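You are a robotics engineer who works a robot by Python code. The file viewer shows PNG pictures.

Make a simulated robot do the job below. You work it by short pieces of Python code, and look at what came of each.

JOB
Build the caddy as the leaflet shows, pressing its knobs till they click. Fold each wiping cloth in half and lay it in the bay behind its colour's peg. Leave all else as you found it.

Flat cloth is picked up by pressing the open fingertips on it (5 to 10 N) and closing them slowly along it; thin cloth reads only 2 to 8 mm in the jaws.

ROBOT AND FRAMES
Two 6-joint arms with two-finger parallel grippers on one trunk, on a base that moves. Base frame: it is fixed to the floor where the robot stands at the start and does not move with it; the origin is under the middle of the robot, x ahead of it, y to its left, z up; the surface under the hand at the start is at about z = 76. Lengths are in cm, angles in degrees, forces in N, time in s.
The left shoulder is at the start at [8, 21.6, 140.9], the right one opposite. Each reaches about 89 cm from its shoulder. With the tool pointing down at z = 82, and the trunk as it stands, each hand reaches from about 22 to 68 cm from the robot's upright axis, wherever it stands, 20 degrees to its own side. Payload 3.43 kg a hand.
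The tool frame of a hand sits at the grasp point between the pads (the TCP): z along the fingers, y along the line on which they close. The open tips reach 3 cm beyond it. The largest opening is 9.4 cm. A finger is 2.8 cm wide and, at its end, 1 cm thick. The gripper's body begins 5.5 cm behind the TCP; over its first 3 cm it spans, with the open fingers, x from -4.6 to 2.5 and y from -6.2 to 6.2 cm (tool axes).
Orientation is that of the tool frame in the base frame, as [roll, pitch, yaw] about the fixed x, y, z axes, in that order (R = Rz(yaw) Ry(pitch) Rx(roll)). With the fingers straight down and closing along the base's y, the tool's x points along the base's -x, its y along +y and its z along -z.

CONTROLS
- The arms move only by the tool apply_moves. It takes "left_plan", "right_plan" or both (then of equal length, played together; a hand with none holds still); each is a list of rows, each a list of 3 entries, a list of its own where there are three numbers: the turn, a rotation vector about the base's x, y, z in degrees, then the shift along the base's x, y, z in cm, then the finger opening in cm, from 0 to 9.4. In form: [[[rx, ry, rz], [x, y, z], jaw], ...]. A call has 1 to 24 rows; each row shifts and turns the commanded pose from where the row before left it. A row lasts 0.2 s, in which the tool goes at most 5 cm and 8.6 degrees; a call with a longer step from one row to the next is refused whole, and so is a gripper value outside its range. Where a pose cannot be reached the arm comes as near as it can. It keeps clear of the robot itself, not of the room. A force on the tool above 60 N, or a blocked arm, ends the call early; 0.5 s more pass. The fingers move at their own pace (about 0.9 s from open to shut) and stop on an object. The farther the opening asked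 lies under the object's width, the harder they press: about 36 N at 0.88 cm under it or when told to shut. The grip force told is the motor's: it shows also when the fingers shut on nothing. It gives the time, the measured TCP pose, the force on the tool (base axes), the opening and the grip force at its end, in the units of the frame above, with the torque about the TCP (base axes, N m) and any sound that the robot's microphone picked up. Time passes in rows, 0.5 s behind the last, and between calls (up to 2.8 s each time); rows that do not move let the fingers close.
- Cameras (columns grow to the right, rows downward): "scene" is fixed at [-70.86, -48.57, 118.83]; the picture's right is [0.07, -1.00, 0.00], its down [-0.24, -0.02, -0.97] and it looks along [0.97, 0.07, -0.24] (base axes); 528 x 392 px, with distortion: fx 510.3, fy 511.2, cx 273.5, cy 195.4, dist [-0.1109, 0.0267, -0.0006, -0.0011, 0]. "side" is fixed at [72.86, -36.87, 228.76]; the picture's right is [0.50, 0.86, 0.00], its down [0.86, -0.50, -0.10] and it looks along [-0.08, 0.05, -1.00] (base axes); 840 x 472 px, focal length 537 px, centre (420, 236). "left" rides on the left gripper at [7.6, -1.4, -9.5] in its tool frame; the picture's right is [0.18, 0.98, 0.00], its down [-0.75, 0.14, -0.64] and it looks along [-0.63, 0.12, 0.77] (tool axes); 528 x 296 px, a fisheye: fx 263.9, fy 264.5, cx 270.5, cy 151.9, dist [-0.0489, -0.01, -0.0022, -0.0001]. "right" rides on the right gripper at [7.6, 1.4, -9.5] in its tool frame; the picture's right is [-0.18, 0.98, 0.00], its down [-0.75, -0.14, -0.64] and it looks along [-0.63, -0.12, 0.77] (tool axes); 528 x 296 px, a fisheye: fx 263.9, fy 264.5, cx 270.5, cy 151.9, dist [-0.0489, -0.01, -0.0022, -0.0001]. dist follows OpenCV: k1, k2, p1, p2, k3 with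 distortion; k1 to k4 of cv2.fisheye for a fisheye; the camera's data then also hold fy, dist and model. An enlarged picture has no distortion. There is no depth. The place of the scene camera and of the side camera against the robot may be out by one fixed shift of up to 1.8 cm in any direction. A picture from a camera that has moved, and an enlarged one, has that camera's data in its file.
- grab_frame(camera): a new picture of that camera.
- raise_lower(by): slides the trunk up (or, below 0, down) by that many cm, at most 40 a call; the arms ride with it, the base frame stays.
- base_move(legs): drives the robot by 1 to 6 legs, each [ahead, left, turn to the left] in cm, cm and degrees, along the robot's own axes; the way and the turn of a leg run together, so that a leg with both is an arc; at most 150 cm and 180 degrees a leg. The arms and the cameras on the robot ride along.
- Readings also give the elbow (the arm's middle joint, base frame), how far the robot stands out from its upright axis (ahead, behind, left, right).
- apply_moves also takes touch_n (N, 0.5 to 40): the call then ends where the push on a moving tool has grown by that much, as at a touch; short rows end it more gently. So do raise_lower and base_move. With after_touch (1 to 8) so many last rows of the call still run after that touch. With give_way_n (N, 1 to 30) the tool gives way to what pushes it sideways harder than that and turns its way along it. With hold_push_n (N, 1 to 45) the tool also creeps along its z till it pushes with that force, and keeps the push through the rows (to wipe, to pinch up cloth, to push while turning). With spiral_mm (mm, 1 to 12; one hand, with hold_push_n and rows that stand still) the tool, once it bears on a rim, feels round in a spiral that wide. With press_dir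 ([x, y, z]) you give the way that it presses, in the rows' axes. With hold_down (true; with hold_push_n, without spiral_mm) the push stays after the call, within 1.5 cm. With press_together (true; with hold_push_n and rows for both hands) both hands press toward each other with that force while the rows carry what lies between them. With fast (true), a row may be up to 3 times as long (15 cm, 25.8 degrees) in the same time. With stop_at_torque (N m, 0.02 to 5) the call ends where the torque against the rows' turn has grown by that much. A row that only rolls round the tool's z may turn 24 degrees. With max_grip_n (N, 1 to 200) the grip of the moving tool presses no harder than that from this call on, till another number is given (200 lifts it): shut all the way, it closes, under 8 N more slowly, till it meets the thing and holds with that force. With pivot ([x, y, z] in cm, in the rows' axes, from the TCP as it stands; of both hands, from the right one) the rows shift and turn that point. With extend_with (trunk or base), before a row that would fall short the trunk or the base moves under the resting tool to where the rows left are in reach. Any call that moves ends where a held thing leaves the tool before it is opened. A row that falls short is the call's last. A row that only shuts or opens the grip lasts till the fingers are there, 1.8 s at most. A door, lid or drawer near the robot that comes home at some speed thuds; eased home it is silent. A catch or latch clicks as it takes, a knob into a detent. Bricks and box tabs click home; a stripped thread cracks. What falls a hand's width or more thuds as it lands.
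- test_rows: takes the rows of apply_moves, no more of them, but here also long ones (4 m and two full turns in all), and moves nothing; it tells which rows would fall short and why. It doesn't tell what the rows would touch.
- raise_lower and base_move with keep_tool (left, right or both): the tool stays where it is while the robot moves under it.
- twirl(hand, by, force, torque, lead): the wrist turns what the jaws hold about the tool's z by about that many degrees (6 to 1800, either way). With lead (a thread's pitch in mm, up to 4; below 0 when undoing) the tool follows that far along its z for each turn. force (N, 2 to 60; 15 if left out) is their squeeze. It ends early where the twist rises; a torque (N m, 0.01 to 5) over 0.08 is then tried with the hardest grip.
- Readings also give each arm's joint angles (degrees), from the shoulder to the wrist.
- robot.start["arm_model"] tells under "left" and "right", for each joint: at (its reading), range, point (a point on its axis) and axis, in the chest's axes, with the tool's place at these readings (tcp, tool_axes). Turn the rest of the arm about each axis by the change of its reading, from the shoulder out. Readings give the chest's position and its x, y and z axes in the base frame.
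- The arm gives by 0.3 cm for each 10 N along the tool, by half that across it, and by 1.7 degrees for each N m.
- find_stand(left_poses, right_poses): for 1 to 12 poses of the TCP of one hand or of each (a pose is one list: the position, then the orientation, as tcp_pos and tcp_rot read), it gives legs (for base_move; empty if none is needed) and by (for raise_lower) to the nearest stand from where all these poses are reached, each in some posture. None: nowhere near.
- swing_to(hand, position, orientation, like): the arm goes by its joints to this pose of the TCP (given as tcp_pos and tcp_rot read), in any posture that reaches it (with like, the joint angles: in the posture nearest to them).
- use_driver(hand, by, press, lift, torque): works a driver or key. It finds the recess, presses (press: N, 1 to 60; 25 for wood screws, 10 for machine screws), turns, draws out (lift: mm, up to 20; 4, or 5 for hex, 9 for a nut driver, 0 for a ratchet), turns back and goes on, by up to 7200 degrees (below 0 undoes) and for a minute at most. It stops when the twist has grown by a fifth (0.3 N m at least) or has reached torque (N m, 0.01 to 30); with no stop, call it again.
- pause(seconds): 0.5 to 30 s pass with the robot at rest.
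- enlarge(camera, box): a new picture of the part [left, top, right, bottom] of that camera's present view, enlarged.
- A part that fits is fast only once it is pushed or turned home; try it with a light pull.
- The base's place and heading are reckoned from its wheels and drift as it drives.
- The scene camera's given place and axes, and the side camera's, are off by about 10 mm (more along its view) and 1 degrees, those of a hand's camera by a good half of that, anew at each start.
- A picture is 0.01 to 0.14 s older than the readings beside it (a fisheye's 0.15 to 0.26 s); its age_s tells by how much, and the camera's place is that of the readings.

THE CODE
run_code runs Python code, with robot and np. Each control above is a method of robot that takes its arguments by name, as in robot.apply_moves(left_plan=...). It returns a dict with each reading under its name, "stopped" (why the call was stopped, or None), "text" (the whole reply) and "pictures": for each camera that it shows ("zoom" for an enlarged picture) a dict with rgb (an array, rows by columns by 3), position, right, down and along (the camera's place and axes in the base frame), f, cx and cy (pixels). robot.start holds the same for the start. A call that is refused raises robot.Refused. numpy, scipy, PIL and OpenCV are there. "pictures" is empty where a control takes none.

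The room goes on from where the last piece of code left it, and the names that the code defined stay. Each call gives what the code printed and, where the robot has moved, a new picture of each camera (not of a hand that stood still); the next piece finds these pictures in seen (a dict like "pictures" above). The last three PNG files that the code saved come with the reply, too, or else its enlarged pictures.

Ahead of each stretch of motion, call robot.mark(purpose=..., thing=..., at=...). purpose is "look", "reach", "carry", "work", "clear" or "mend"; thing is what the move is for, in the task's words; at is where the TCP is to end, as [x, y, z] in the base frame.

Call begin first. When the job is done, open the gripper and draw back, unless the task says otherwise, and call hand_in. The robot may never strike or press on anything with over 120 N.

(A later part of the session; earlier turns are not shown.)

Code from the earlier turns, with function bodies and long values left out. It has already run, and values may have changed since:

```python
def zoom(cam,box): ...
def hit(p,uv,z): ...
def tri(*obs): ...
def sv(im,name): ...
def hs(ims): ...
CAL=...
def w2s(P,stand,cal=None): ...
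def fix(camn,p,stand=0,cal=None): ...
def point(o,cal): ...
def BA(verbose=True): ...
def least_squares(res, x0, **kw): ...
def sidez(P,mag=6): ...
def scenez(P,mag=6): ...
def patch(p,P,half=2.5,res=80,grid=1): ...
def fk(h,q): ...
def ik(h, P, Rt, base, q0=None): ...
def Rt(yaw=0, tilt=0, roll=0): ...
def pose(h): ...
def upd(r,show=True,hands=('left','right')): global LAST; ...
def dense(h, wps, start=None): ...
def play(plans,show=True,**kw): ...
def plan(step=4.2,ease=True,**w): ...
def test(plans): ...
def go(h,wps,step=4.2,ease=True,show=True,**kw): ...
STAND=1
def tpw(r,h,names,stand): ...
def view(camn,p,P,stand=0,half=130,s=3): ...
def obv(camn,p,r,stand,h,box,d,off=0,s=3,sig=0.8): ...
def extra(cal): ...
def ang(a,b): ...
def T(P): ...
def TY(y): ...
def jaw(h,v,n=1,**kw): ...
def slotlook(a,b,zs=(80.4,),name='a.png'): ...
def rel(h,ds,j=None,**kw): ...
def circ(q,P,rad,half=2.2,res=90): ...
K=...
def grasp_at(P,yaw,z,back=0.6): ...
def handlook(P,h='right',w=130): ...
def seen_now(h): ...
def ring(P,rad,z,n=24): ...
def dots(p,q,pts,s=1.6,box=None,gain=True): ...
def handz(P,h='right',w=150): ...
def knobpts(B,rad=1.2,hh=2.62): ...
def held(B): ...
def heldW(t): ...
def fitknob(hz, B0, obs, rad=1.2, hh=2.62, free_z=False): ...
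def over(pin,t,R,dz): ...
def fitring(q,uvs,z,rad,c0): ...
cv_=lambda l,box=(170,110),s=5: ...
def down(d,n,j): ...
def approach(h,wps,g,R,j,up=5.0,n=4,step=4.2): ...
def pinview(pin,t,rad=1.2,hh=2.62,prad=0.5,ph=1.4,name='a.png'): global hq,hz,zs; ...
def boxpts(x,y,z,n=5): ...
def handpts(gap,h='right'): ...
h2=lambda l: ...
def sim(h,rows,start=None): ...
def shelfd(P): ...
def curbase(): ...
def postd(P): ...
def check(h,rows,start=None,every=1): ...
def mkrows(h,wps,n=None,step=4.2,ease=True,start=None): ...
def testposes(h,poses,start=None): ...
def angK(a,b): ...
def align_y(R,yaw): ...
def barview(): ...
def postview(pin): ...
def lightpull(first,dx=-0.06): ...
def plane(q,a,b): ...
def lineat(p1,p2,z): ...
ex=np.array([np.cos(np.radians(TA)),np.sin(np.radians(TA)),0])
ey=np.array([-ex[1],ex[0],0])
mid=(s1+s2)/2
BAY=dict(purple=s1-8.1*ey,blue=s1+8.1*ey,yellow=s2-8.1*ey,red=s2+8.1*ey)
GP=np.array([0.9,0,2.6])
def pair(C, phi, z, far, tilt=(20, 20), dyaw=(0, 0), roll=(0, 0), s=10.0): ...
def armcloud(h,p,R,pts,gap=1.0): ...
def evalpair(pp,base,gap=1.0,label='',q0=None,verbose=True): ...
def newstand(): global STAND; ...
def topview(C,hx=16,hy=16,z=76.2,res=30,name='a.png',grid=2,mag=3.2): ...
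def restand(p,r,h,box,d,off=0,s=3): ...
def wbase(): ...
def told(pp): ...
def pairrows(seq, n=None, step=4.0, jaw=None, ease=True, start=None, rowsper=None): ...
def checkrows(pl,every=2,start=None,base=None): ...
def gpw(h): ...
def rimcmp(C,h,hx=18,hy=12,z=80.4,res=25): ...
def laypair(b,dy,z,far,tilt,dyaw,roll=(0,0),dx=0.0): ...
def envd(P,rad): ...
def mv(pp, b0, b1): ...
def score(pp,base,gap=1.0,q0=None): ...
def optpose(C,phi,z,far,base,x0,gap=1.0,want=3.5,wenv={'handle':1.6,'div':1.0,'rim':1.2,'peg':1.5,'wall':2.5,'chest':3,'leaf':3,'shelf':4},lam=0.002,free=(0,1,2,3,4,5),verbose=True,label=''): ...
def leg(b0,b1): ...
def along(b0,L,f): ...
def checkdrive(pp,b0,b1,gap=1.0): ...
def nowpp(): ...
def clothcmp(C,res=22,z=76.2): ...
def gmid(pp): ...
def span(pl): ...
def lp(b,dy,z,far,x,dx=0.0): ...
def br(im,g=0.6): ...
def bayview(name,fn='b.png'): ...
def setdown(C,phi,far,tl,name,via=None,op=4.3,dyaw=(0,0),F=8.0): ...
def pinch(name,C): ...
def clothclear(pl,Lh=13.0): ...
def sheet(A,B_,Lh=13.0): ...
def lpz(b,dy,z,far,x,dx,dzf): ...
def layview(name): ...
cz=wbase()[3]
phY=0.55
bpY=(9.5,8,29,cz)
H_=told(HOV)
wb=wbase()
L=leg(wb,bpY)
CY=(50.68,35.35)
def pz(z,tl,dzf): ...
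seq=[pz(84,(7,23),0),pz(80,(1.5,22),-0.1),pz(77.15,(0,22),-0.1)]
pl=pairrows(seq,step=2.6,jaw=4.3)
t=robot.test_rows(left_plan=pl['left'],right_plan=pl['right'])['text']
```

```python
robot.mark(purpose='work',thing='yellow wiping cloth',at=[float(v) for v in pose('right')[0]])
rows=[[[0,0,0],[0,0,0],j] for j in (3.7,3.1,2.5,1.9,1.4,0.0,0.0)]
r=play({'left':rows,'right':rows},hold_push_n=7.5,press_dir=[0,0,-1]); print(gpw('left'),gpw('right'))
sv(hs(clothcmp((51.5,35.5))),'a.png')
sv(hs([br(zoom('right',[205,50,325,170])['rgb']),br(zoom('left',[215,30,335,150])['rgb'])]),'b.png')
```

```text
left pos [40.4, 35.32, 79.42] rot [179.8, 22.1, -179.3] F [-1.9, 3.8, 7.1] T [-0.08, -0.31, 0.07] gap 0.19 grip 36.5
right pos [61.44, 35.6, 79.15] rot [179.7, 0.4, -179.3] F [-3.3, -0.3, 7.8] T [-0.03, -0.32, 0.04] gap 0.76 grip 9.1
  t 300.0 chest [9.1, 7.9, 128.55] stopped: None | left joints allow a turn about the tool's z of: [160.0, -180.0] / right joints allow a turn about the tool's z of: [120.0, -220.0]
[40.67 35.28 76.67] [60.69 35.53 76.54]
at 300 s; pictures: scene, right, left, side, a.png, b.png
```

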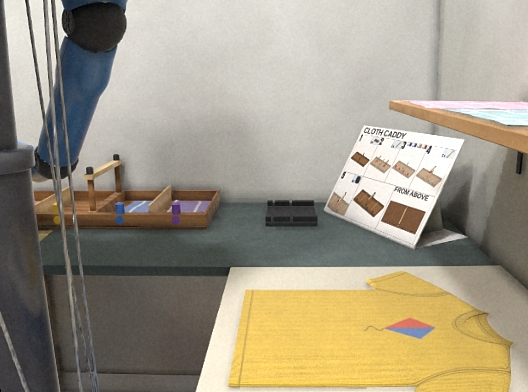

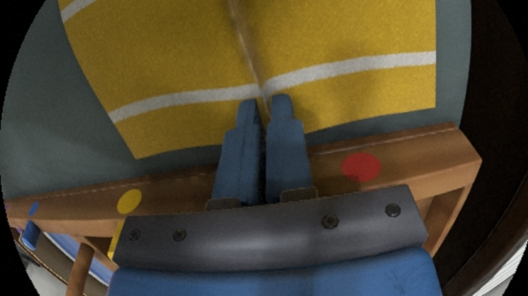

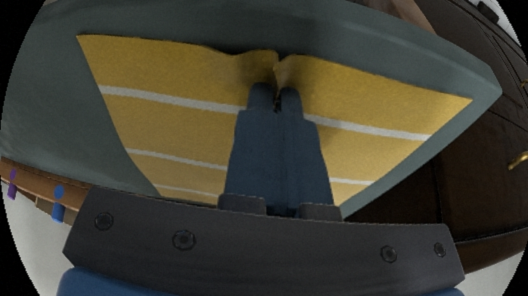

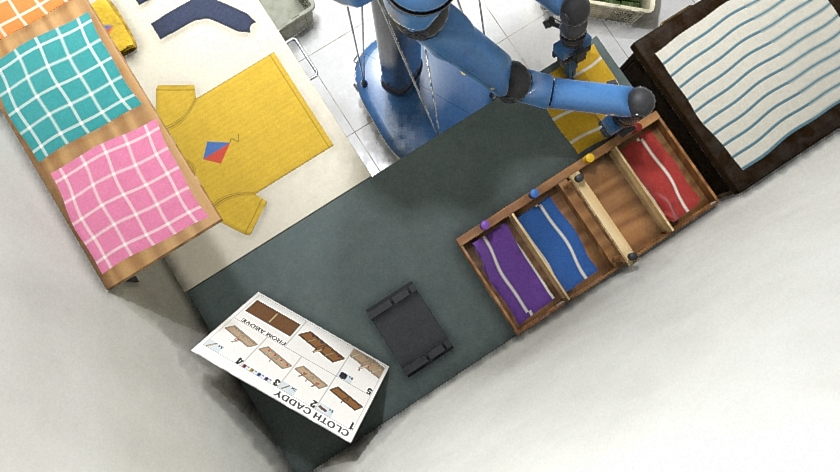

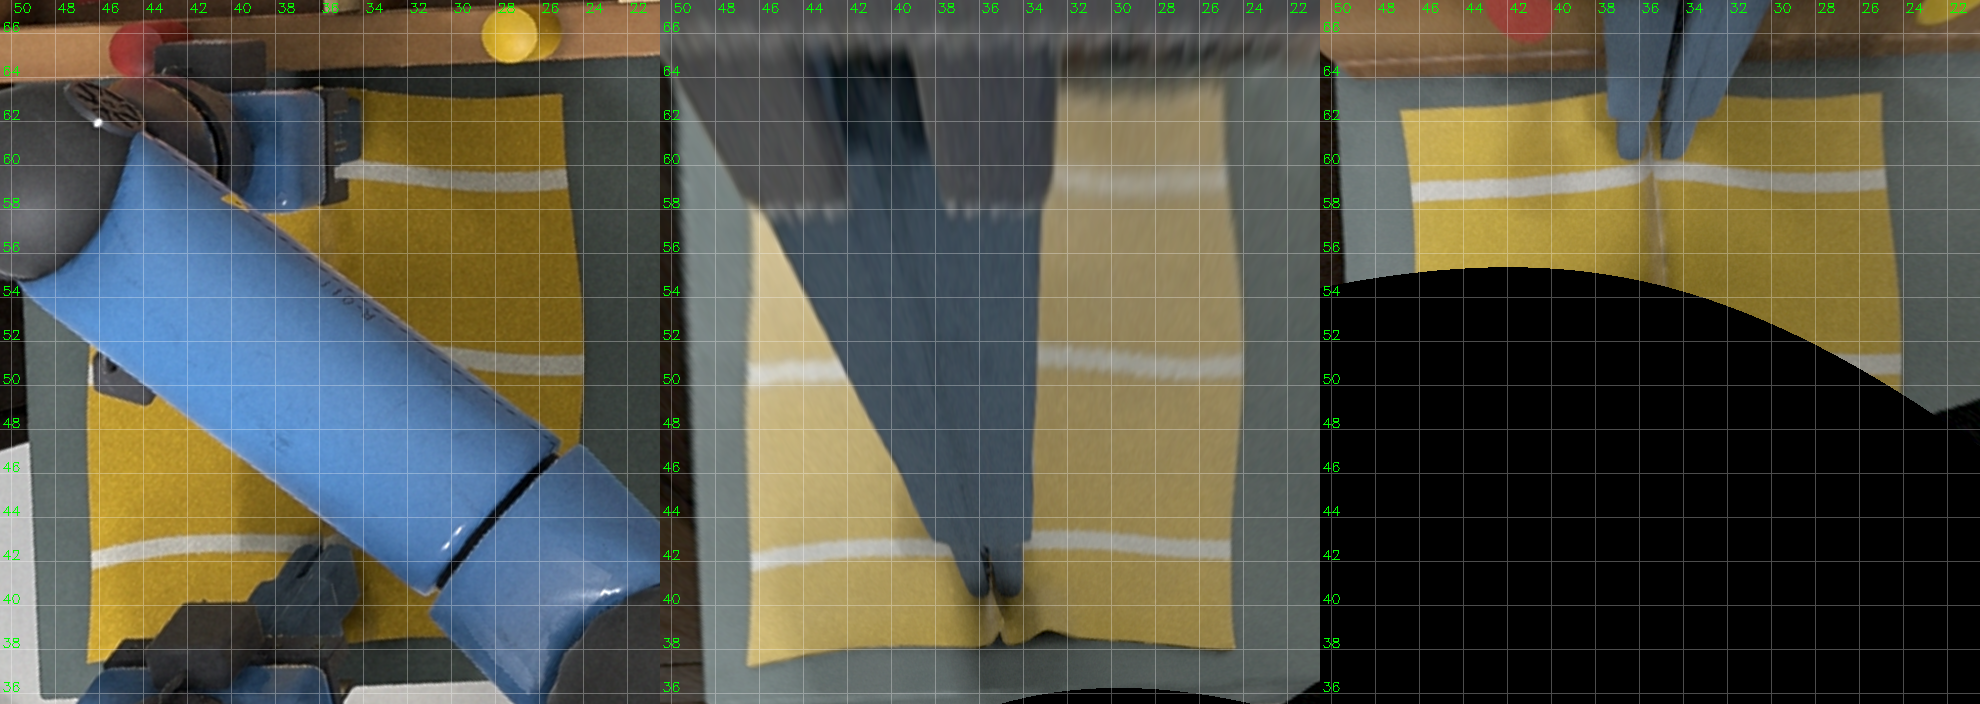

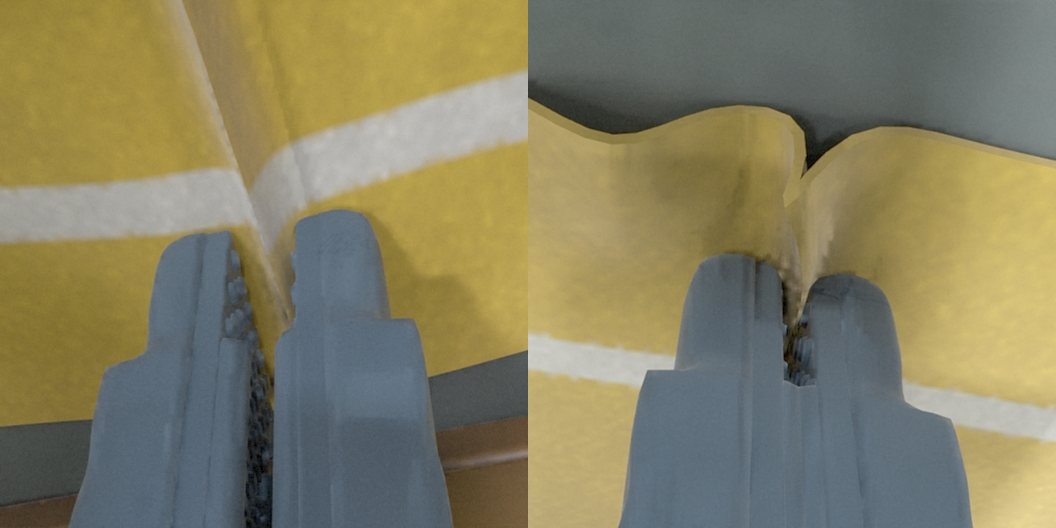

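```python
rows=[[[0,0,0],[0,0,d],0.0] for d in (0.18,0.14,0.05,0,0)]
r=play({'left':rows,'right':rows}); print(gpw('left'),gpw('right'))
b=BAY['yellow']; blY=(21.7,7.6,29,cz); WE={'handle':1.1,'div':1.2,'rim':1.2,'peg':1.5,'wall':2.5,'chest':3}
for dy,z,x0 in((-1,97.4,(16,27,8,-5,0,-5)),(-5.2,90.2,(12,27,4,-10,-20,-26)),(-5.3,89,(12,27,4,-10,-20,-26)),(0,86,(12,25,6,-6,-10,-12)),(4.4,79.8,(12,24,8,-3,0,0))):
    optpose((b+ey*dy-ex*0.2)[:2],2.4,z,'right',blY,x0,gap=0.3,label='  %.1f %.1f'%(dy,z),want=2.5,wenv=WE)
```

```text
left pos [40.4, 35.26, 79.53] rot [-179.9, 21.9, -179.3] F [-2.2, 0.8, 2.2] T [-0.07, -0.25, 0.02] gap 0.19 grip 36.1
right pos [61.43, 35.6, 79.26] rot [179.7, 0.2, -179.3] F [-2.9, 1.1, 1.1] T [-0.07, -0.35, 0.07] gap 0.65 grip 3.8
  t 301.4 chest [9.21, 7.94, 128.54] stopped: None | left joints allow a turn about the tool's z of: [160.0, -180.0] / right joints allow a turn about the tool's z of: [120.0, -220.0]
[40.66 35.21 76.78] [60.67 35.53 76.66]
  -1.0 97.4 [16. 27.  9. -5.  2. -6.] L e0.0 [ -34.   26.  111.    6. -109.    4.] R e0.0 [  -4.   44.   81.   -4. -110.   19.] arms 2.5 {'wall': 2.8}
  -5.2 90.2 [ 11.  28.   4. -10. -19. -27.] L e0.0 [-28.  21.  98.  32. -96.  -6.] R e0.0 [  -7.   44.   64.  -23. -107.   24.] arms 2.5 {'handle': 1.1, 'wall': 2.5}
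  -5.3 89.0 [ 11.  28.   4.  -9. -19. -27.] L e0.0 [-29.  20.  98.  30. -94.  -5.] R e0.0 [  -7.   44.   63.  -23. -105.   25.] arms 2.5 {'handle': 1.1, 'wall': 2.5}
  0.0 86.0 [ 12.  25.   6.  -6. -10. -12.] L e0.0 [-29.  18. 100.  13. -93.  -2.] R e0.0 [ -8.  45.  58. -15. -96.  28.] arms 4.2 {'wall': 2.5, 'peg': 3.9}
  4.4 79.8 [13. 24.  8. -3. -0.  0.] L e0.0 [-31.  15.  94.  -0. -85.   1.] R e0.0 [ -8.  45.  46.  -6. -80.  28.] arms 5.6 {'wall': 2.5, 'div': 1.5, 'rim': 1.7, 'peg': 2.3}
at 301 s; pictures: scene, side
```

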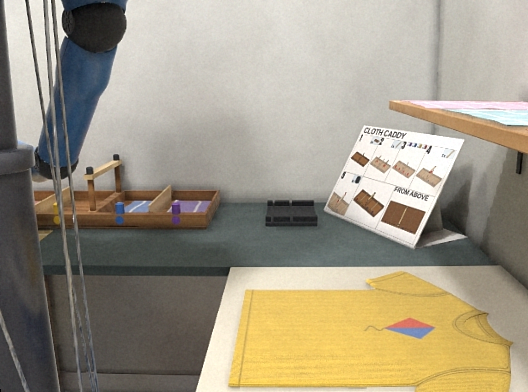

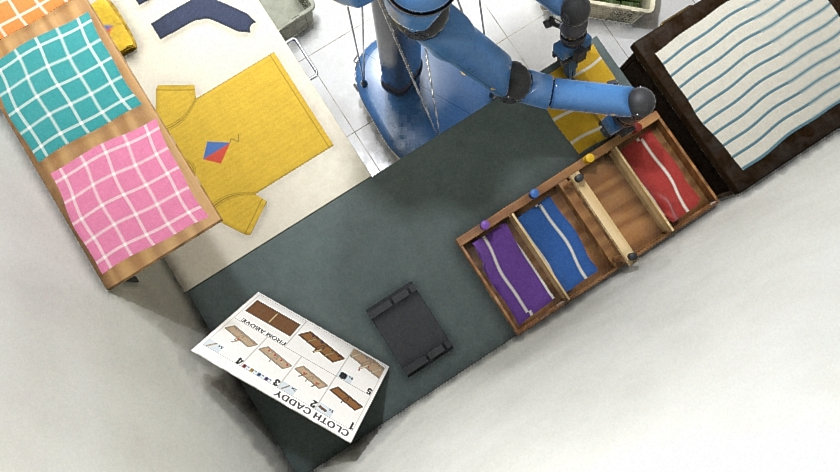

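```python
r=upd(robot.pause(seconds=0.7))
sv(hs([br(zoom('right',[205,50,325,170])['rgb'])]),'b.png')
```

```text
left pos [40.4, 35.27, 79.53] rot [-179.9, 21.9, -179.3] F [-2.3, 0.9, 2.2] T [-0.08, -0.26, 0.01] gap 0.19 grip 36.0
right pos [61.43, 35.59, 79.26] rot [179.8, 0.2, -179.4] F [-2.9, 1.2, 1.5] T [-0.06, -0.36, 0.06] gap 0.65 grip 3.9
  t 302.1 chest [9.2, 7.94, 128.55] stopped: None |
at 302 s; pictures: scene, side, b.png
```

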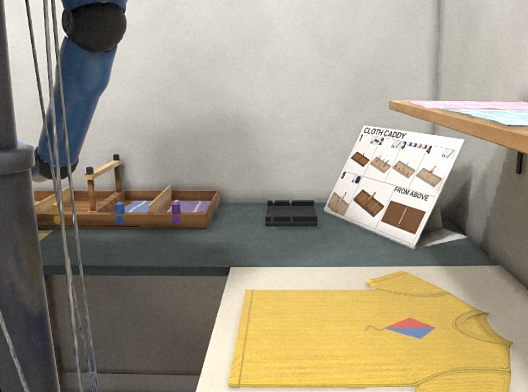

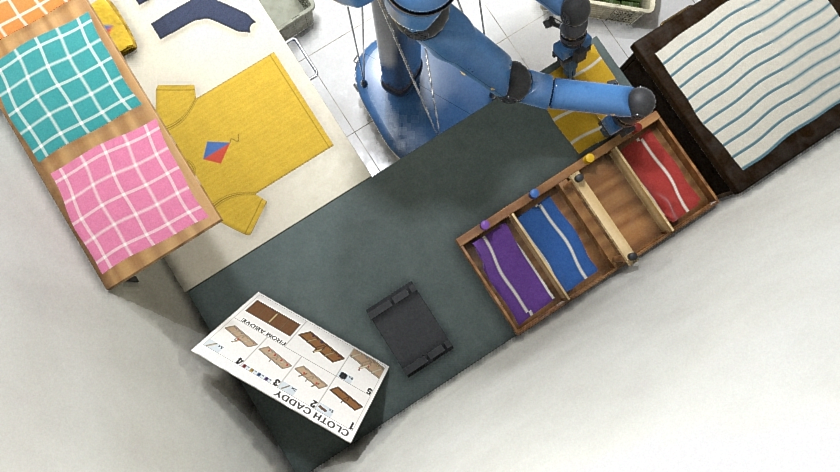

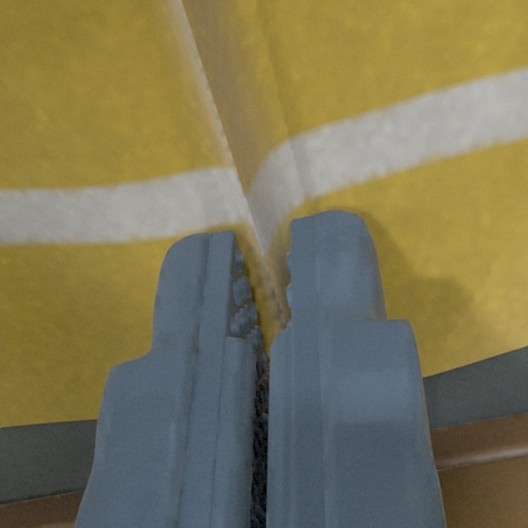

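```python
rows=[[[0,0,0],[0,0,d],0.0] for d in (0.2,0,0,0)]
r=play({'left':rows,'right':rows}); print(gpw('left'),gpw('right'))
sv(hs([br(zoom('right',[205,50,325,170])['rgb'])]),'b.png')
```

```text
left pos [40.42, 35.25, 79.74] rot [-180.0, 21.9, -179.3] F [-1.2, 1.0, 0.9] T [-0.1, -0.18, -0.03] gap 0.19 grip 36.2
right pos [61.4, 35.54, 79.46] rot [179.9, 0.1, -179.4] F [-2.3, -1.4, 2.5] T [-0.06, -0.3, 0.02] gap 0.24 grip 36.1
  t 303.4 chest [9.2, 7.9, 128.55] stopped: None | left joints allow a turn about the tool's z of: [160.0, -180.0] / right joints allow a turn about the tool's z of: [120.0, -220.0]
[40.68 35.21 76.99] [60.63 35.47 76.86]
at 303 s; pictures: scene, right, side, b.png
```

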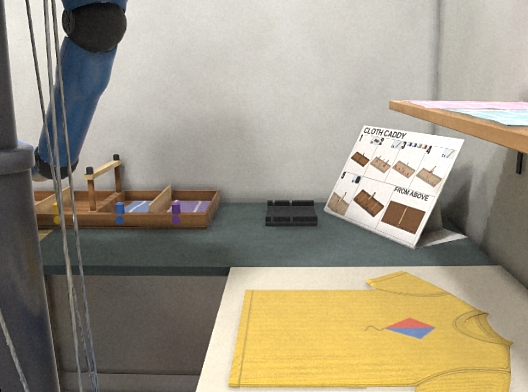

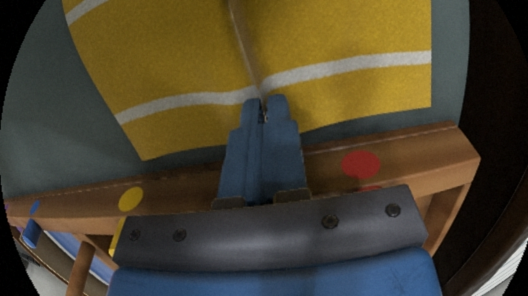

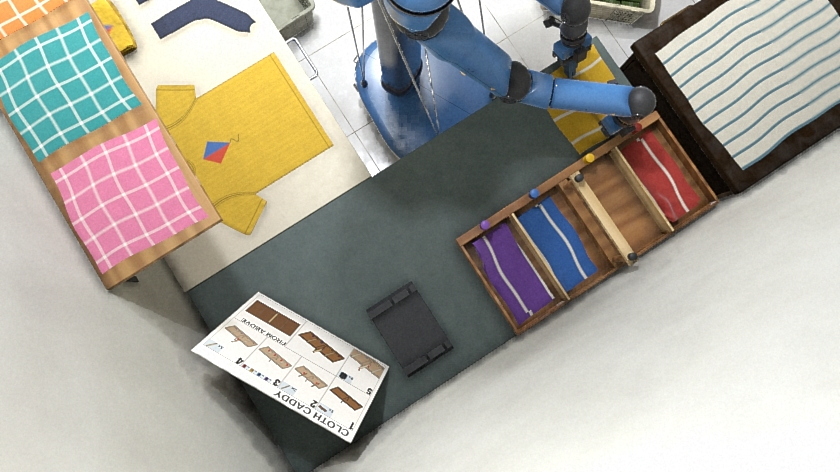

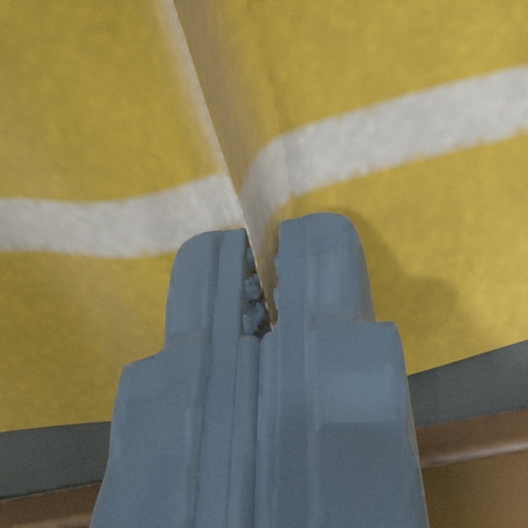

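```python
wb=wbase()
CARw=lp(b,-1,97.4,'right',(16,27,9,-5,2,-6),-0.2); CAR=mv(CARw,blY,wb); cE=gmid(CAR); phE=2.4+wb[2]-blY[2]; print(cE,phE)
c0=(gpw('left')+gpw('right'))/2; d_=gpw('right')-gpw('left'); ph0=np.degrees(np.arctan2(d_[1],d_[0]))
seq=[pair(c0+[-0.1,0,0],ph0,84,'right',(5,22))]
for dx_,dy_,z,x0 in((0,0,90,(13,24,0,0,0,0)),(1.5,0,93.4,(17,27,1,0,1,0)),(7.5,-2.5,96.6,(19,29,4,-2,2,-2))):
    pp,x=optpose((c0+[dx_,dy_,0])[:2],ph0+(phE-ph0)*dx_/18,z,'right',wb,x0,gap=0.3,label='z%.1f'%z,want=2.5); seq.append(pp)
seq.append(CAR)
pl=pairrows(seq,step=3.0,jaw=0.0); print(len(pl['left'])); checkrows(pl,2); print(span(pl)); print(clothclear(pl,12.0))
t=robot.test_rows(left_plan=pl['left'],right_plan=pl['right'])['text']; print(t); L=checkdrive(CAR,wb,blY,0.3)
for f in np.linspace(0,1,6):
    q=mv(CAR,wb,along(wb,L,f)); print(sheet(*[p+R@GP for p,R in q.values()],12.3),end=' ')
```

```text
[68.88 24.29 97.4 ] 2.369415325345848
z90.0 [13. 24.  0.  0.  0.  0.] L e0.0 [ -19.   -4.  138.    4. -110.   -7.] R e0.0 [ -26.   32.   88.  -11. -112.   49.] arms 6.8 {}
z93.4 [18. 28.  1.  0.  2.  0.] L e0.0 [ -20.   -1.  140.    4. -112.   -6.] R e0.0 [ -26.   33.   93.  -14. -112.   46.] arms 6.2 {}
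z96.6 [19. 32.  4. -2.  2. -2.] L e0.0 [ -24.    9.  135.    5. -112.   -3.] R e0.0 [ -19.   37.   91.  -12. -112.   36.] arms 4.8 {}
15
0 L e0.0 [-20. -11. 123.   3. -90.  -8.] R e0.0 [-22.  33.  67.  -1. -99.  50.] arms 9.0 {'div': 4.4, 'rim': 1.6, 'peg': 2.8}
2 L e0.0 [ -20.   -8.  130.    3. -100.   -7.] R e0.0 [ -24.   32.   77.   -4. -107.   50.] arms 8.3 {'div': 4.7, 'rim': 3.9, 'peg': 3.2}
4 L e0.0 [ -19.   -4.  137.    4. -109.   -7.] R e0.0 [ -26.   32.   88.  -11. -112.   49.] arms 6.9 {}
6 L e0.0 [ -20.    2.  140.    5. -113.   -6.] R e0.0 [ -25.   34.   93.  -14. -113.   44.] arms 5.9 {}
8 L e0.0 [ -24.    9.  135.    5. -112.   -3.] R e0.0 [ -19.   37.   91.  -12. -112.   36.] arms 4.9 {}
10 L e0.0 [ -28.   16.  126.    5. -112.   -0.] R e0.0 [ -13.   40.   88.   -9. -111.   29.] arms 3.9 {}
12 L e0.0 [ -32.   23.  116.    5. -111.    3.] R e0.0 [  -7.   42.   84.   -6. -110.   23.] arms 2.9 {}
14 L e0.0 [ -34.   26.  111.    5. -109.    4.] R e0.0 [  -4.   43.   82.   -4. -109.   19.] arms 2.4 {}
[19.98, 20.01, 20.0, 19.97, 19.98, 20.0, 19.97, 19.99, 20.0, 20.03, 20.05, 20.05, 20.03, 20.01, 20.0]
[('rim', 1.0), ('rim', 1.0), ('rim', 1.0), ('rim', 1.0), ('rim', 1.0), ('rim', 0.2), ('rim', 2.0), ('div', 2.0), ('div', 2.1), ('div', 2.4), ('div', 3.4), ('peg', 3.2), ('peg', 2.0), ('peg', 1.9), ('peg', 1.9)]
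every row is in reach
drive [ 9.3  7.9 29. ] L e0.0 [ -34.   26.  111.    5. -109.    4.] R e0.0 [  -4.   43.   82.   -4. -109.   19.] arms 2.4 {}
drive [12.4  7.8 29. ] L e0.0 [ -34.   26.  111.    5. -109.    4.] R e0.0 [  -4.   43.   82.   -4. -109.   19.] arms 2.4 {}
drive [15.5  7.7 29. ] L e0.0 [ -34.   26.  111.    5. -109.    4.] R e0.0 [  -4.   43.   82.   -4. -109.   19.] arms 2.4 {}
drive [18.6  7.7 29. ] L e0.0 [ -34.   26.  111.    5. -109.    4.] R e0.0 [  -4.   43.   82.   -4. -109.   19.] arms 2.4 {}
drive [21.7  7.6 29. ] L e0.0 [ -34.   26.  111.    5. -109.    4.] R e0.0 [  -4.   43.   82.   -4. -109.   19.] arms 2.4 {'wall': 2.9}
('peg', 1.6) ('peg', 1.6) ('peg', 1.6) ('peg', 1.6) ('peg', 1.6) ('peg', 1.8)
at 303 s; pictures: scene, side
```

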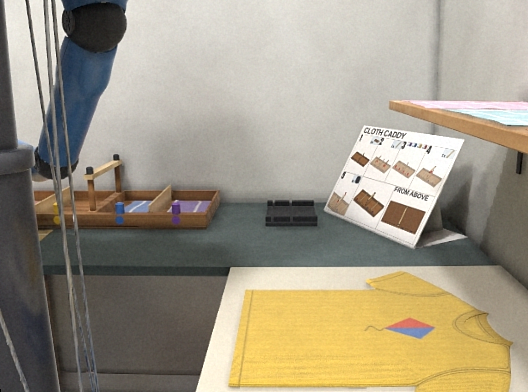

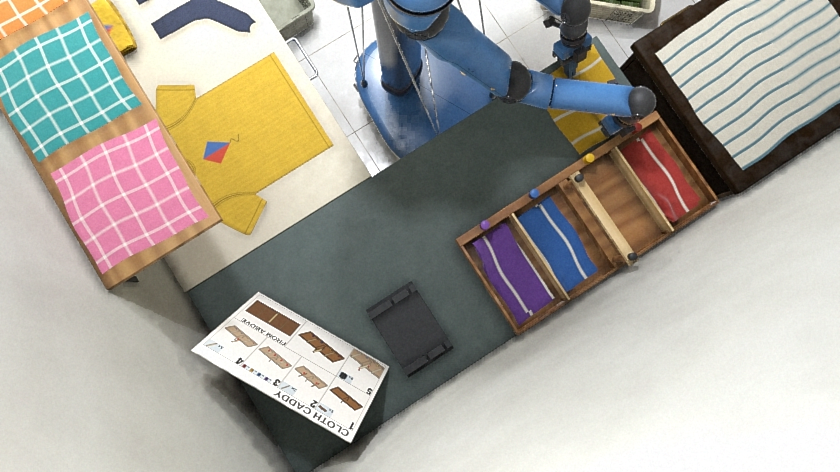

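```python
robot.mark(purpose='carry',thing='yellow wiping cloth',at=[float(v) for v in told(CARw)['right'][0]])
r=play(pl); print(gpw('left'),gpw('right'))
sv(br(scenez([70,24,90],4)['rgb'],0.8),'a.png'); sv(hs([br(zoom('left',[170,0,380,140])['rgb']),br(zoom('right',[160,0,370,140])['rgb'])]),'b.png'); sv(br(sidez([70,24,90],4)['rgb'],0.8),'c.png')
```

```text
left pos [58.52, 24.25, 100.11] rot [-173.9, 27.2, 177.4] F [1.2, 3.3, 1.7] T [-0.42, 0.1, 0.01] gap 0.19 grip 36.0
right pos [79.03, 24.74, 100.04] rot [177.9, 15.9, -168.6] F [-2.5, 0.7, -0.2] T [-0.06, -0.1, -0.13] gap 0.24 grip 35.9
  t 306.8 chest [9.26, 7.93, 128.55] stopped: None | left joints allow a turn about the tool's z of: [170.0, -160.0] / right joints allow a turn about the tool's z of: [150.0, -190.0]
[59.   23.89 97.4 ] [78.98 24.71 97.29]
at 308 s; pictures: scene, right, left, side, a.png, b.png, c.png
```

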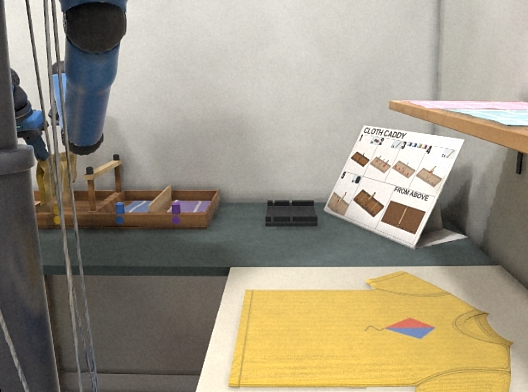

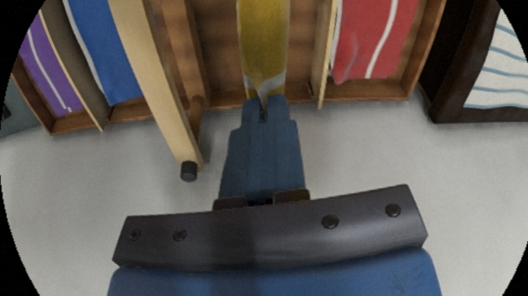

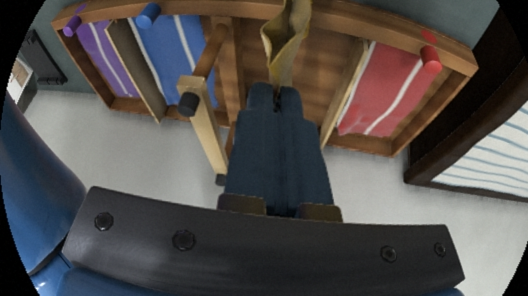

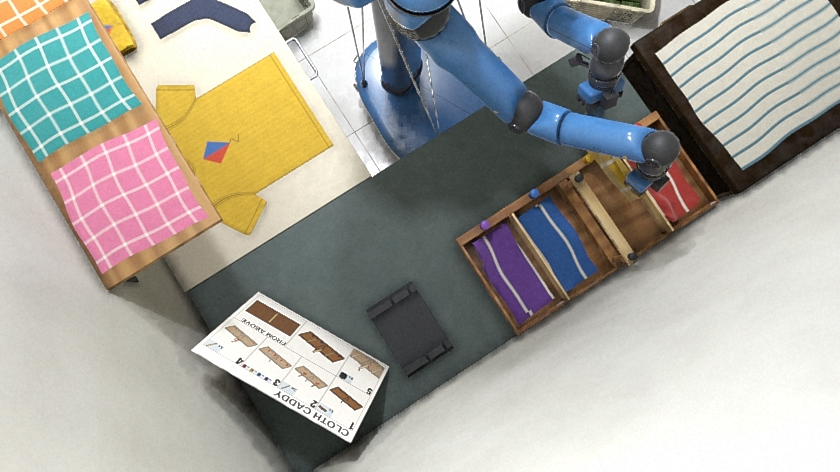

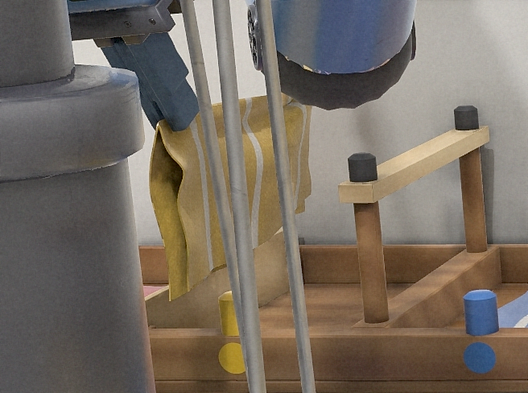

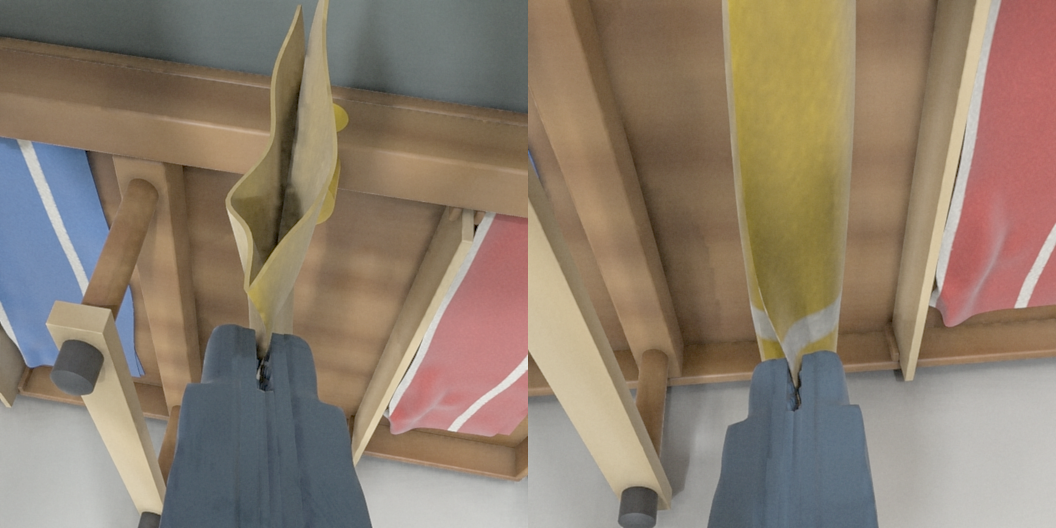

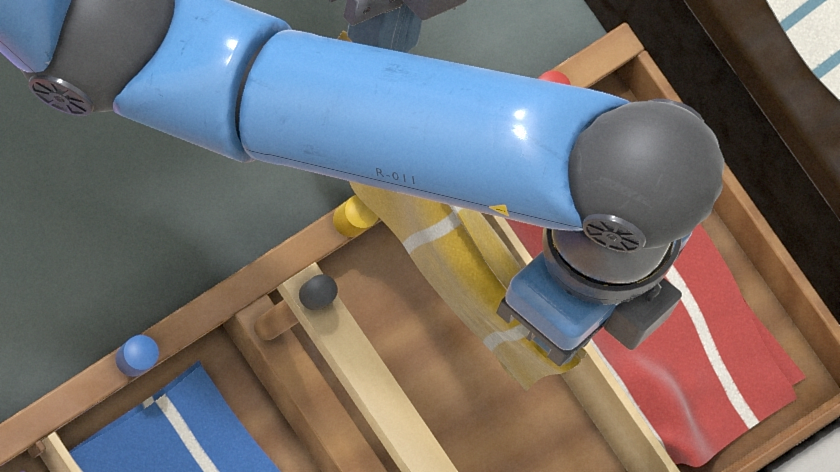

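```python
wb=wbase(); L=leg(wb,(blY[0]+0.3,blY[1],blY[2],cz)); print(L)
r=upd(robot.base_move(legs=[L])); newstand(); print(wbase(),gpw('left'),gpw('right'))
sv(rimcmp((84,24),'left'),'a.png')
zl_=zoom('left',[120,0,400,200]); zr_=zoom('right',[120,0,400,200]); zs_=sidez([82,22,88],4)
sv(hs([br(zl_['rgb']),br(zr_['rgb'])]),'b.png'); sv(br(zs_['rgb'],0.8),'c.png')
```

```text
[10.904062321755925, -6.405290344894034, 0.02557512988106936]
left pos [71.07, 23.9, 99.99] rot [-173.9, 27.2, 177.4] F [0.7, 0.7, 2.3] T [-0.13, -0.05, 0.15] gap 0.19 grip 35.7
right pos [91.57, 24.4, 99.96] rot [177.9, 15.8, -168.6] F [-1.3, -0.3, -0.3] T [0.11, 0.08, 0.08] gap 0.24 grip 36.2
  t 309.8 chest [21.85, 7.6, 128.54] stopped: None | 
(np.float64(21.947440015217484), np.float64(7.574548511884005), np.float64(28.941035722327122), 128.54) [71.55 23.53 97.28] [91.51 24.36 97.21]
at 310 s; pictures: scene, right, left, side, a.png, b.png, c.png
```

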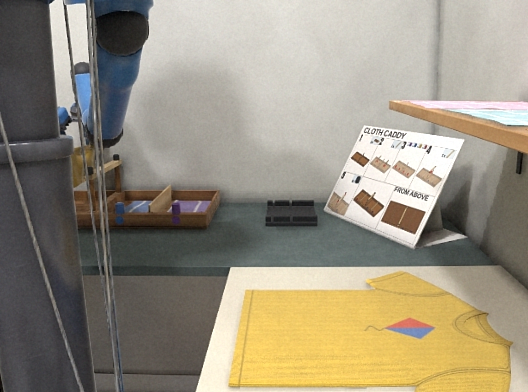

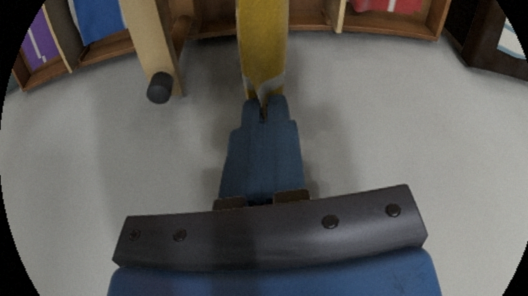

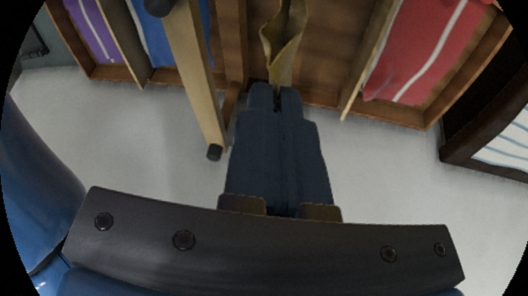

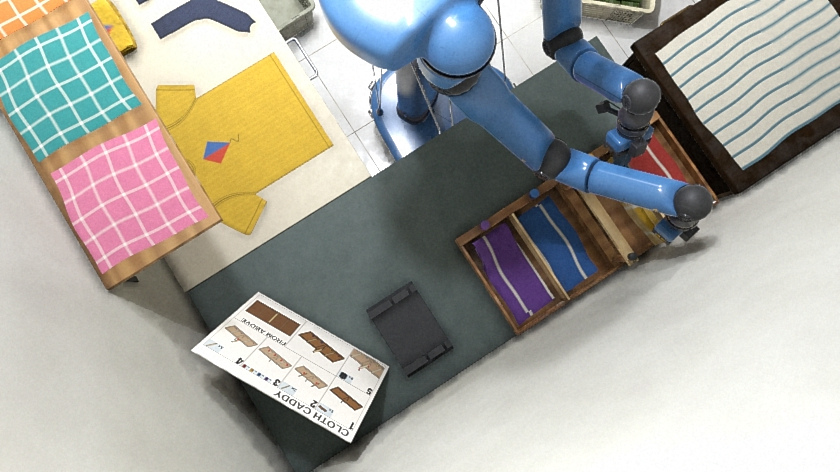

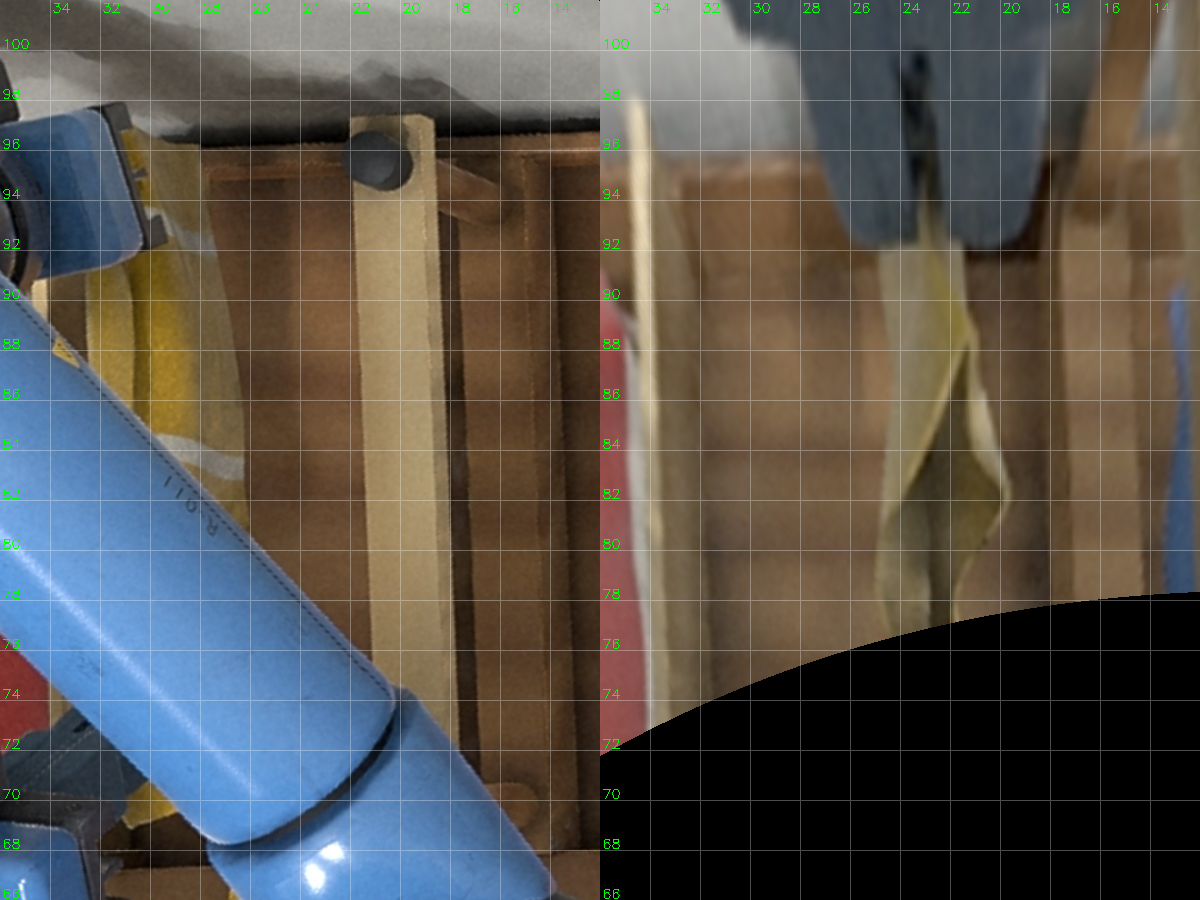

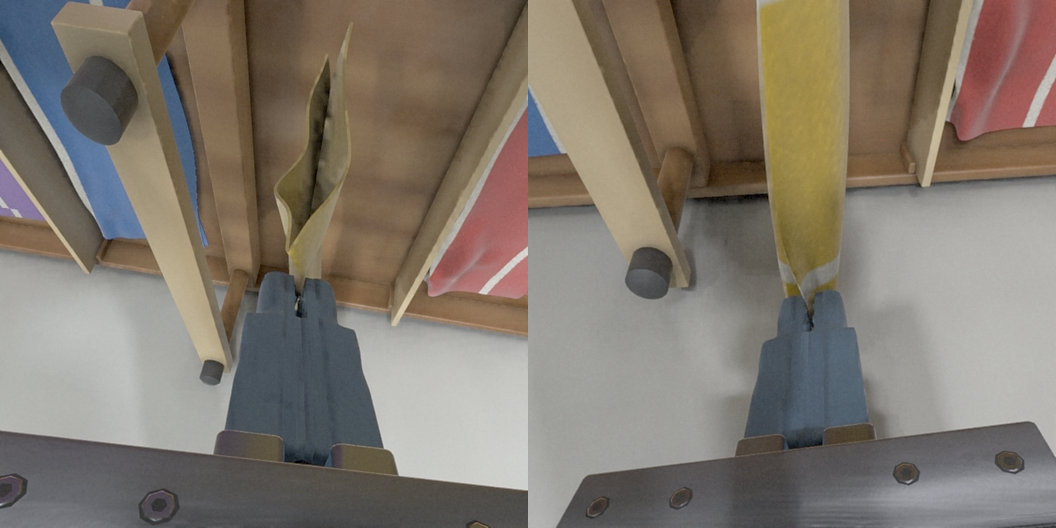

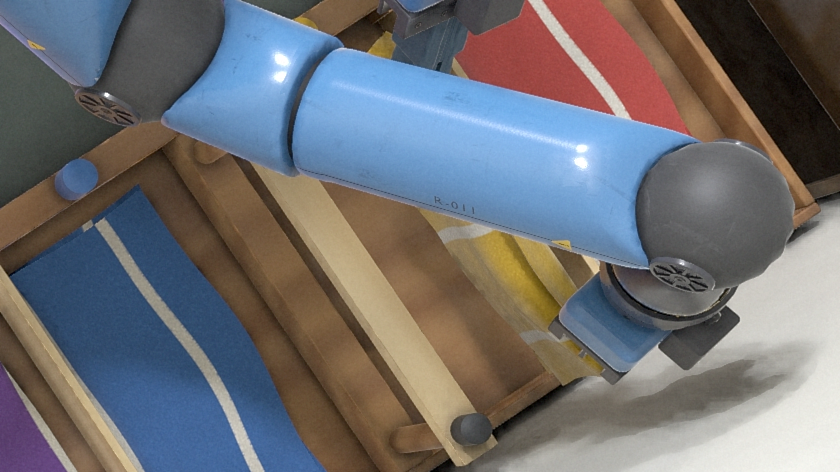

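```python
print('far knob side',hit(fix('side',zs_),(473,428),93.4),'right',hit(fix('right',zr_,STAND),(119,278),93.4),'left',hit(fix('left',zl_,STAND),(211,378),93.4))
print('near knob left',hit(fix('left',zl_,STAND),(92,108),93.4),'known',K.get('kN') if isinstance(K,dict) else None)
print('tri far',tri((fix('side',zs_),(473,428)),(fix('right',zr_,STAND),(119,278))))
for px in((349,22),(327,55)): print([hit(fix('left',zl_,STAND),px,z).round(1) for z in(85,85.5,86)])
print([hit(fix('side',zs_),(562,384),z).round(1) for z in(85.5,86.5,87.5)], hit(fix('side',zs_),(597,375),97.5).round(1))
print(mid+ex*12, mid-ex*12)
```

```text
far knob side [93.63 16.1  93.4 ] right [93.05 16.75 93.4 ] left [92.43 16.82 93.4 ]
near knob left [69.21 15.75 93.4 ] known None
tri far (array([93.74, 16.39, 92.62]), [0.018, 0.018])
[array([69.3, 23.4, 85. ]), array([69.1, 23.4, 85.5]), array([68.9, 23.4, 86. ])]
[array([70.6, 22.7, 85. ]), array([70.3, 22.7, 85.5]), array([70.1, 22.8, 86. ])]
[array([95.4, 25.9, 85.5]), array([95.2, 25.4, 86.5]), array([95. , 25. , 87.5])] [94.1 22.8 97.5]
[93.82 16.36 80.4 ] [69.84 15.36 80.4 ]
at 310 s; pictures: none, as the robot has not moved
```

```python
CAL['stand'][STAND][:2]+=[0.33,-0.12]
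DRY=[(-3.2,93.8,(13,28,6,-8,-11,-18)),(-5.1,90.3,(11,28,4,-10,-20,-27)),(-5.45,88.65,(11,28,4,-9,-20,-27)),(-4.6,87.95,(11,27,4,-9,-18,-24)),(-2.5,87.2,(11,26,5,-8,-14,-18)),(0,85.8,(12,25,6,-6,-10,-12)),(2.4,83.2,(12,24,7,-4,-5,-6)),(4.4,79.7,(13,24,8,-3,0,0))]
seq=[lp(b,dy,z,'right',x,-0.5) for dy,z,x in DRY]
pl=pairrows(seq,n=24,jaw=0.0); checkrows(pl,1); print(span(pl)); evalpair(seq[-1],wbase(),1.4,'open')
t=robot.test_rows(left_plan=pl['left'],right_plan=pl['right'])['text']; print(t); print(max(np.linalg.norm(r_[0]) for h in pl for r_ in pl[h]))
```

```text
0 L e0.0 [ -34.   25.  111.    7. -109.    4.] R e0.0 [  -4.   43.   81.   -5. -109.   19.] arms 2.4 {'wall': 2.4}
1 L e0.0 [ -33.   25.  111.   10. -108.    3.] R e0.0 [  -5.   43.   80.   -8. -110.   20.] arms 2.2 {'wall': 2.6}
2 L e0.0 [ -32.   24.  110.   13. -106.    3.] R e0.0 [  -5.   43.   79.  -10. -110.   20.] arms 2.0 {'wall': 2.8}
3 L e0.0 [ -31.   23.  110.   15. -105.    2.] R e0.0 [  -6.   43.   78.  -12. -110.   21.] arms 1.9 {'handle': 4.9, 'wall': 2.9}
4 L e0.0 [ -31.   22.  109.   18. -104.    1.] R e0.0 [  -6.   43.   76.  -15. -110.   21.] arms 1.7 {'handle': 4.4, 'wall': 3.0}
5 L e0.0 [ -30.   21.  108.   21. -102.    0.] R e0.0 [  -7.   43.   74.  -17. -110.   22.] arms 1.7 {'handle': 3.9, 'wall': 3.0}
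6 L e0.0 [ -29.   21.  107.   23. -101.   -1.] R e0.0 [  -7.   43.   72.  -19. -110.   22.] arms 1.7 {'handle': 3.4, 'wall': 3.0}
7 L e0.0 [-29.  21. 105.  26. -99.  -2.] R e0.0 [  -7.   44.   70.  -21. -110.   23.] arms 1.7 {'handle': 2.6, 'wall': 2.9}
8 L e0.0 [-28.  20. 103.  29. -98.  -4.] R e0.0 [  -8.   44.   67.  -22. -109.   24.] arms 1.9 {'handle': 2.0, 'wall': 2.8}
9 L e0.0 [-28.  20. 101.  31. -96.  -5.] R e0.0 [  -8.   44.   65.  -24. -108.   25.] arms 2.1 {'handle': 1.3, 'wall': 2.8}
10 L e0.0 [-28.  19. 100.  30. -93.  -5.] R e0.0 [  -8.   43.   64.  -24. -106.   25.] arms 2.5 {'handle': 1.0, 'wall': 2.8}
11 L e0.0 [-29.  18. 100.  28. -94.  -5.] R e0.0 [  -8.   43.   63.  -22. -105.   26.] arms 2.7 {'handle': 1.8, 'wall': 2.8}
12 L e0.0 [-29.  18. 100.  25. -94.  -4.] R e0.0 [  -8.   43.   63.  -21. -104.   26.] arms 2.9 {'handle': 2.7, 'wall': 2.7}
13 L e0.0 [-29.  18. 101.  23. -94.  -4.] R e0.0 [  -8.   43.   62.  -19. -103.   27.] arms 3.1 {'handle': 3.6, 'wall': 2.7, 'peg': 4.8}
14 L e0.0 [-29.  18. 101.  20. -94.  -3.] R e0.0 [  -8.   43.   62.  -18. -102.   27.] arms 3.4 {'handle': 4.5, 'wall': 2.7, 'peg': 4.5}
15 L e0.0 [-29.  17. 102.  17. -94.  -3.] R e0.0 [  -8.   43.   61.  -17. -100.   27.] arms 3.6 {'handle': 4.7, 'wall': 2.8, 'peg': 4.2}
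16 L e0.0 [-29.  17. 102.  15. -94.  -2.] R e0.0 [ -9.  43.  60. -15. -98.  28.] arms 4.0 {'handle': 5.0, 'wall': 2.8, 'peg': 3.8}
17 L e0.0 [-29.  17. 101.  12. -94.  -2.] R e0.0 [ -9.  43.  59. -14. -96.  28.] arms 4.3 {'wall': 2.8, 'peg': 3.4}
18 L e0.0 [-29.  16. 101.  10. -93.  -2.] R e0.0 [ -9.  43.  58. -12. -94.  28.] arms 4.9 {'wall': 2.8, 'rim': 4.8, 'peg': 3.1}
19 L e0.0 [-30.  16. 100.   7. -91.  -1.] R e0.0 [ -9.  44.  56. -11. -91.  28.] arms 5.5 {'wall': 2.8, 'div': 4.6, 'rim': 3.9, 'peg': 2.7}
20 L e0.0 [-30.  15.  99.   5. -90.  -0.] R e0.0 [ -9.  43.  54.  -9. -88.  28.] arms 5.8 {'wall': 2.8, 'div': 3.5, 'rim': 3.0, 'peg': 2.3}
21 L e0.0 [-30.  14.  97.   2. -88.   0.] R e0.0 [ -9.  43.  52.  -8. -85.  28.] arms 5.8 {'wall': 2.8, 'div': 2.5, 'rim': 2.2, 'peg': 2.2}
22 L e0.0 [-30.  14.  96.   0. -86.   1.] R e0.0 [ -9.  43.  50.  -7. -82.  28.] arms 5.8 {'wall': 2.8, 'div': 1.9, 'rim': 2.1, 'peg': 2.1}
23 L e0.0 [-30.  14.  95.  -0. -85.   1.] R e0.0 [ -9.  43.  49.  -6. -81.  28.] arms 5.8 {'wall': 2.8, 'div': 1.7, 'rim': 2.1, 'peg': 2.2}
[19.98, 19.99, 19.99, 19.99, 20.0, 20.0, 20.0, 19.99, 19.98, 20.0, 20.0, 20.0, 20.0, 20.0, 20.0, 20.0, 20.0, 20.0, 20.0, 20.0, 20.0, 20.0, 20.0, 20.0]
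open L e0.0 [-30.  14.  95.  -0. -85.   1.] R e0.0 [ -9.  43.  49.  -6. -81.  28.] arms 5.8 {'wall': 2.8, 'div': 1.0, 'rim': 2.0, 'peg': 1.7}
every row is in reach
2.57386649981467
at 310 s; pictures: scene, side
```

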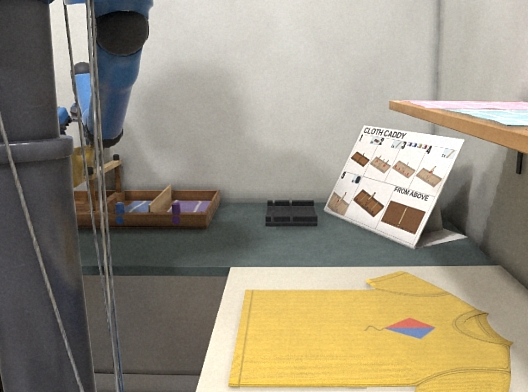

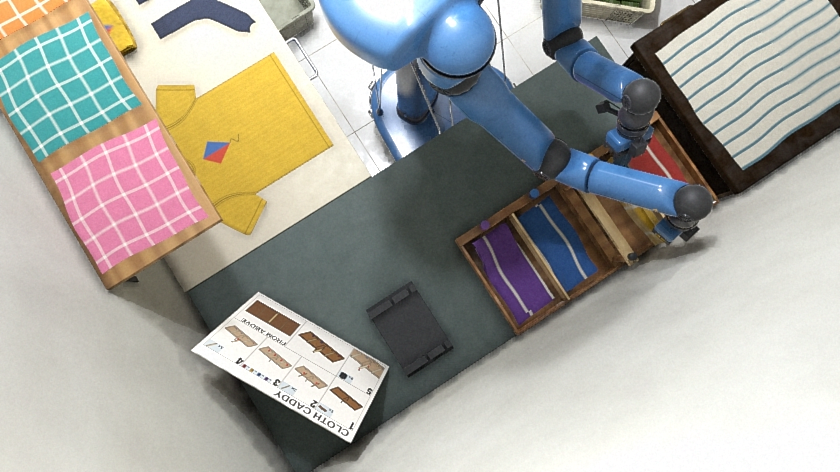

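```python
robot.mark(purpose='carry',thing='yellow wiping cloth',at=[float(v) for v in told(seq[-1])['right'][0]])
r=play(pl); print(gpw('left'),gpw('right'))
layview('yellow'); sv(br(zoom('right',[60,0,330,170])['rgb']),'c.png')
```

```text
left pos [69.98, 29.22, 82.42] rot [-179.8, 24.1, 179.5] F [0.3, 2.0, 0.9] T [-0.22, -0.11, 0.09] gap 0.19 grip 36.0
right pos [90.45, 30.16, 82.49] rot [179.8, 13.1, -169.8] F [-1.7, -0.3, -0.4] T [0.15, -0.02, 0.04] gap 0.24 grip 35.8
  t 315.1 chest [21.75, 7.59, 128.55] stopped: None | left joints allow a turn about the tool's z of: [170.0, -170.0] / right joints allow a turn about the tool's z of: [140.0, -200.0]
[70.67 29.01 79.68] [90.62 29.9  79.75]
at 315 s; pictures: scene, right, left, side, b.png, c.png
```

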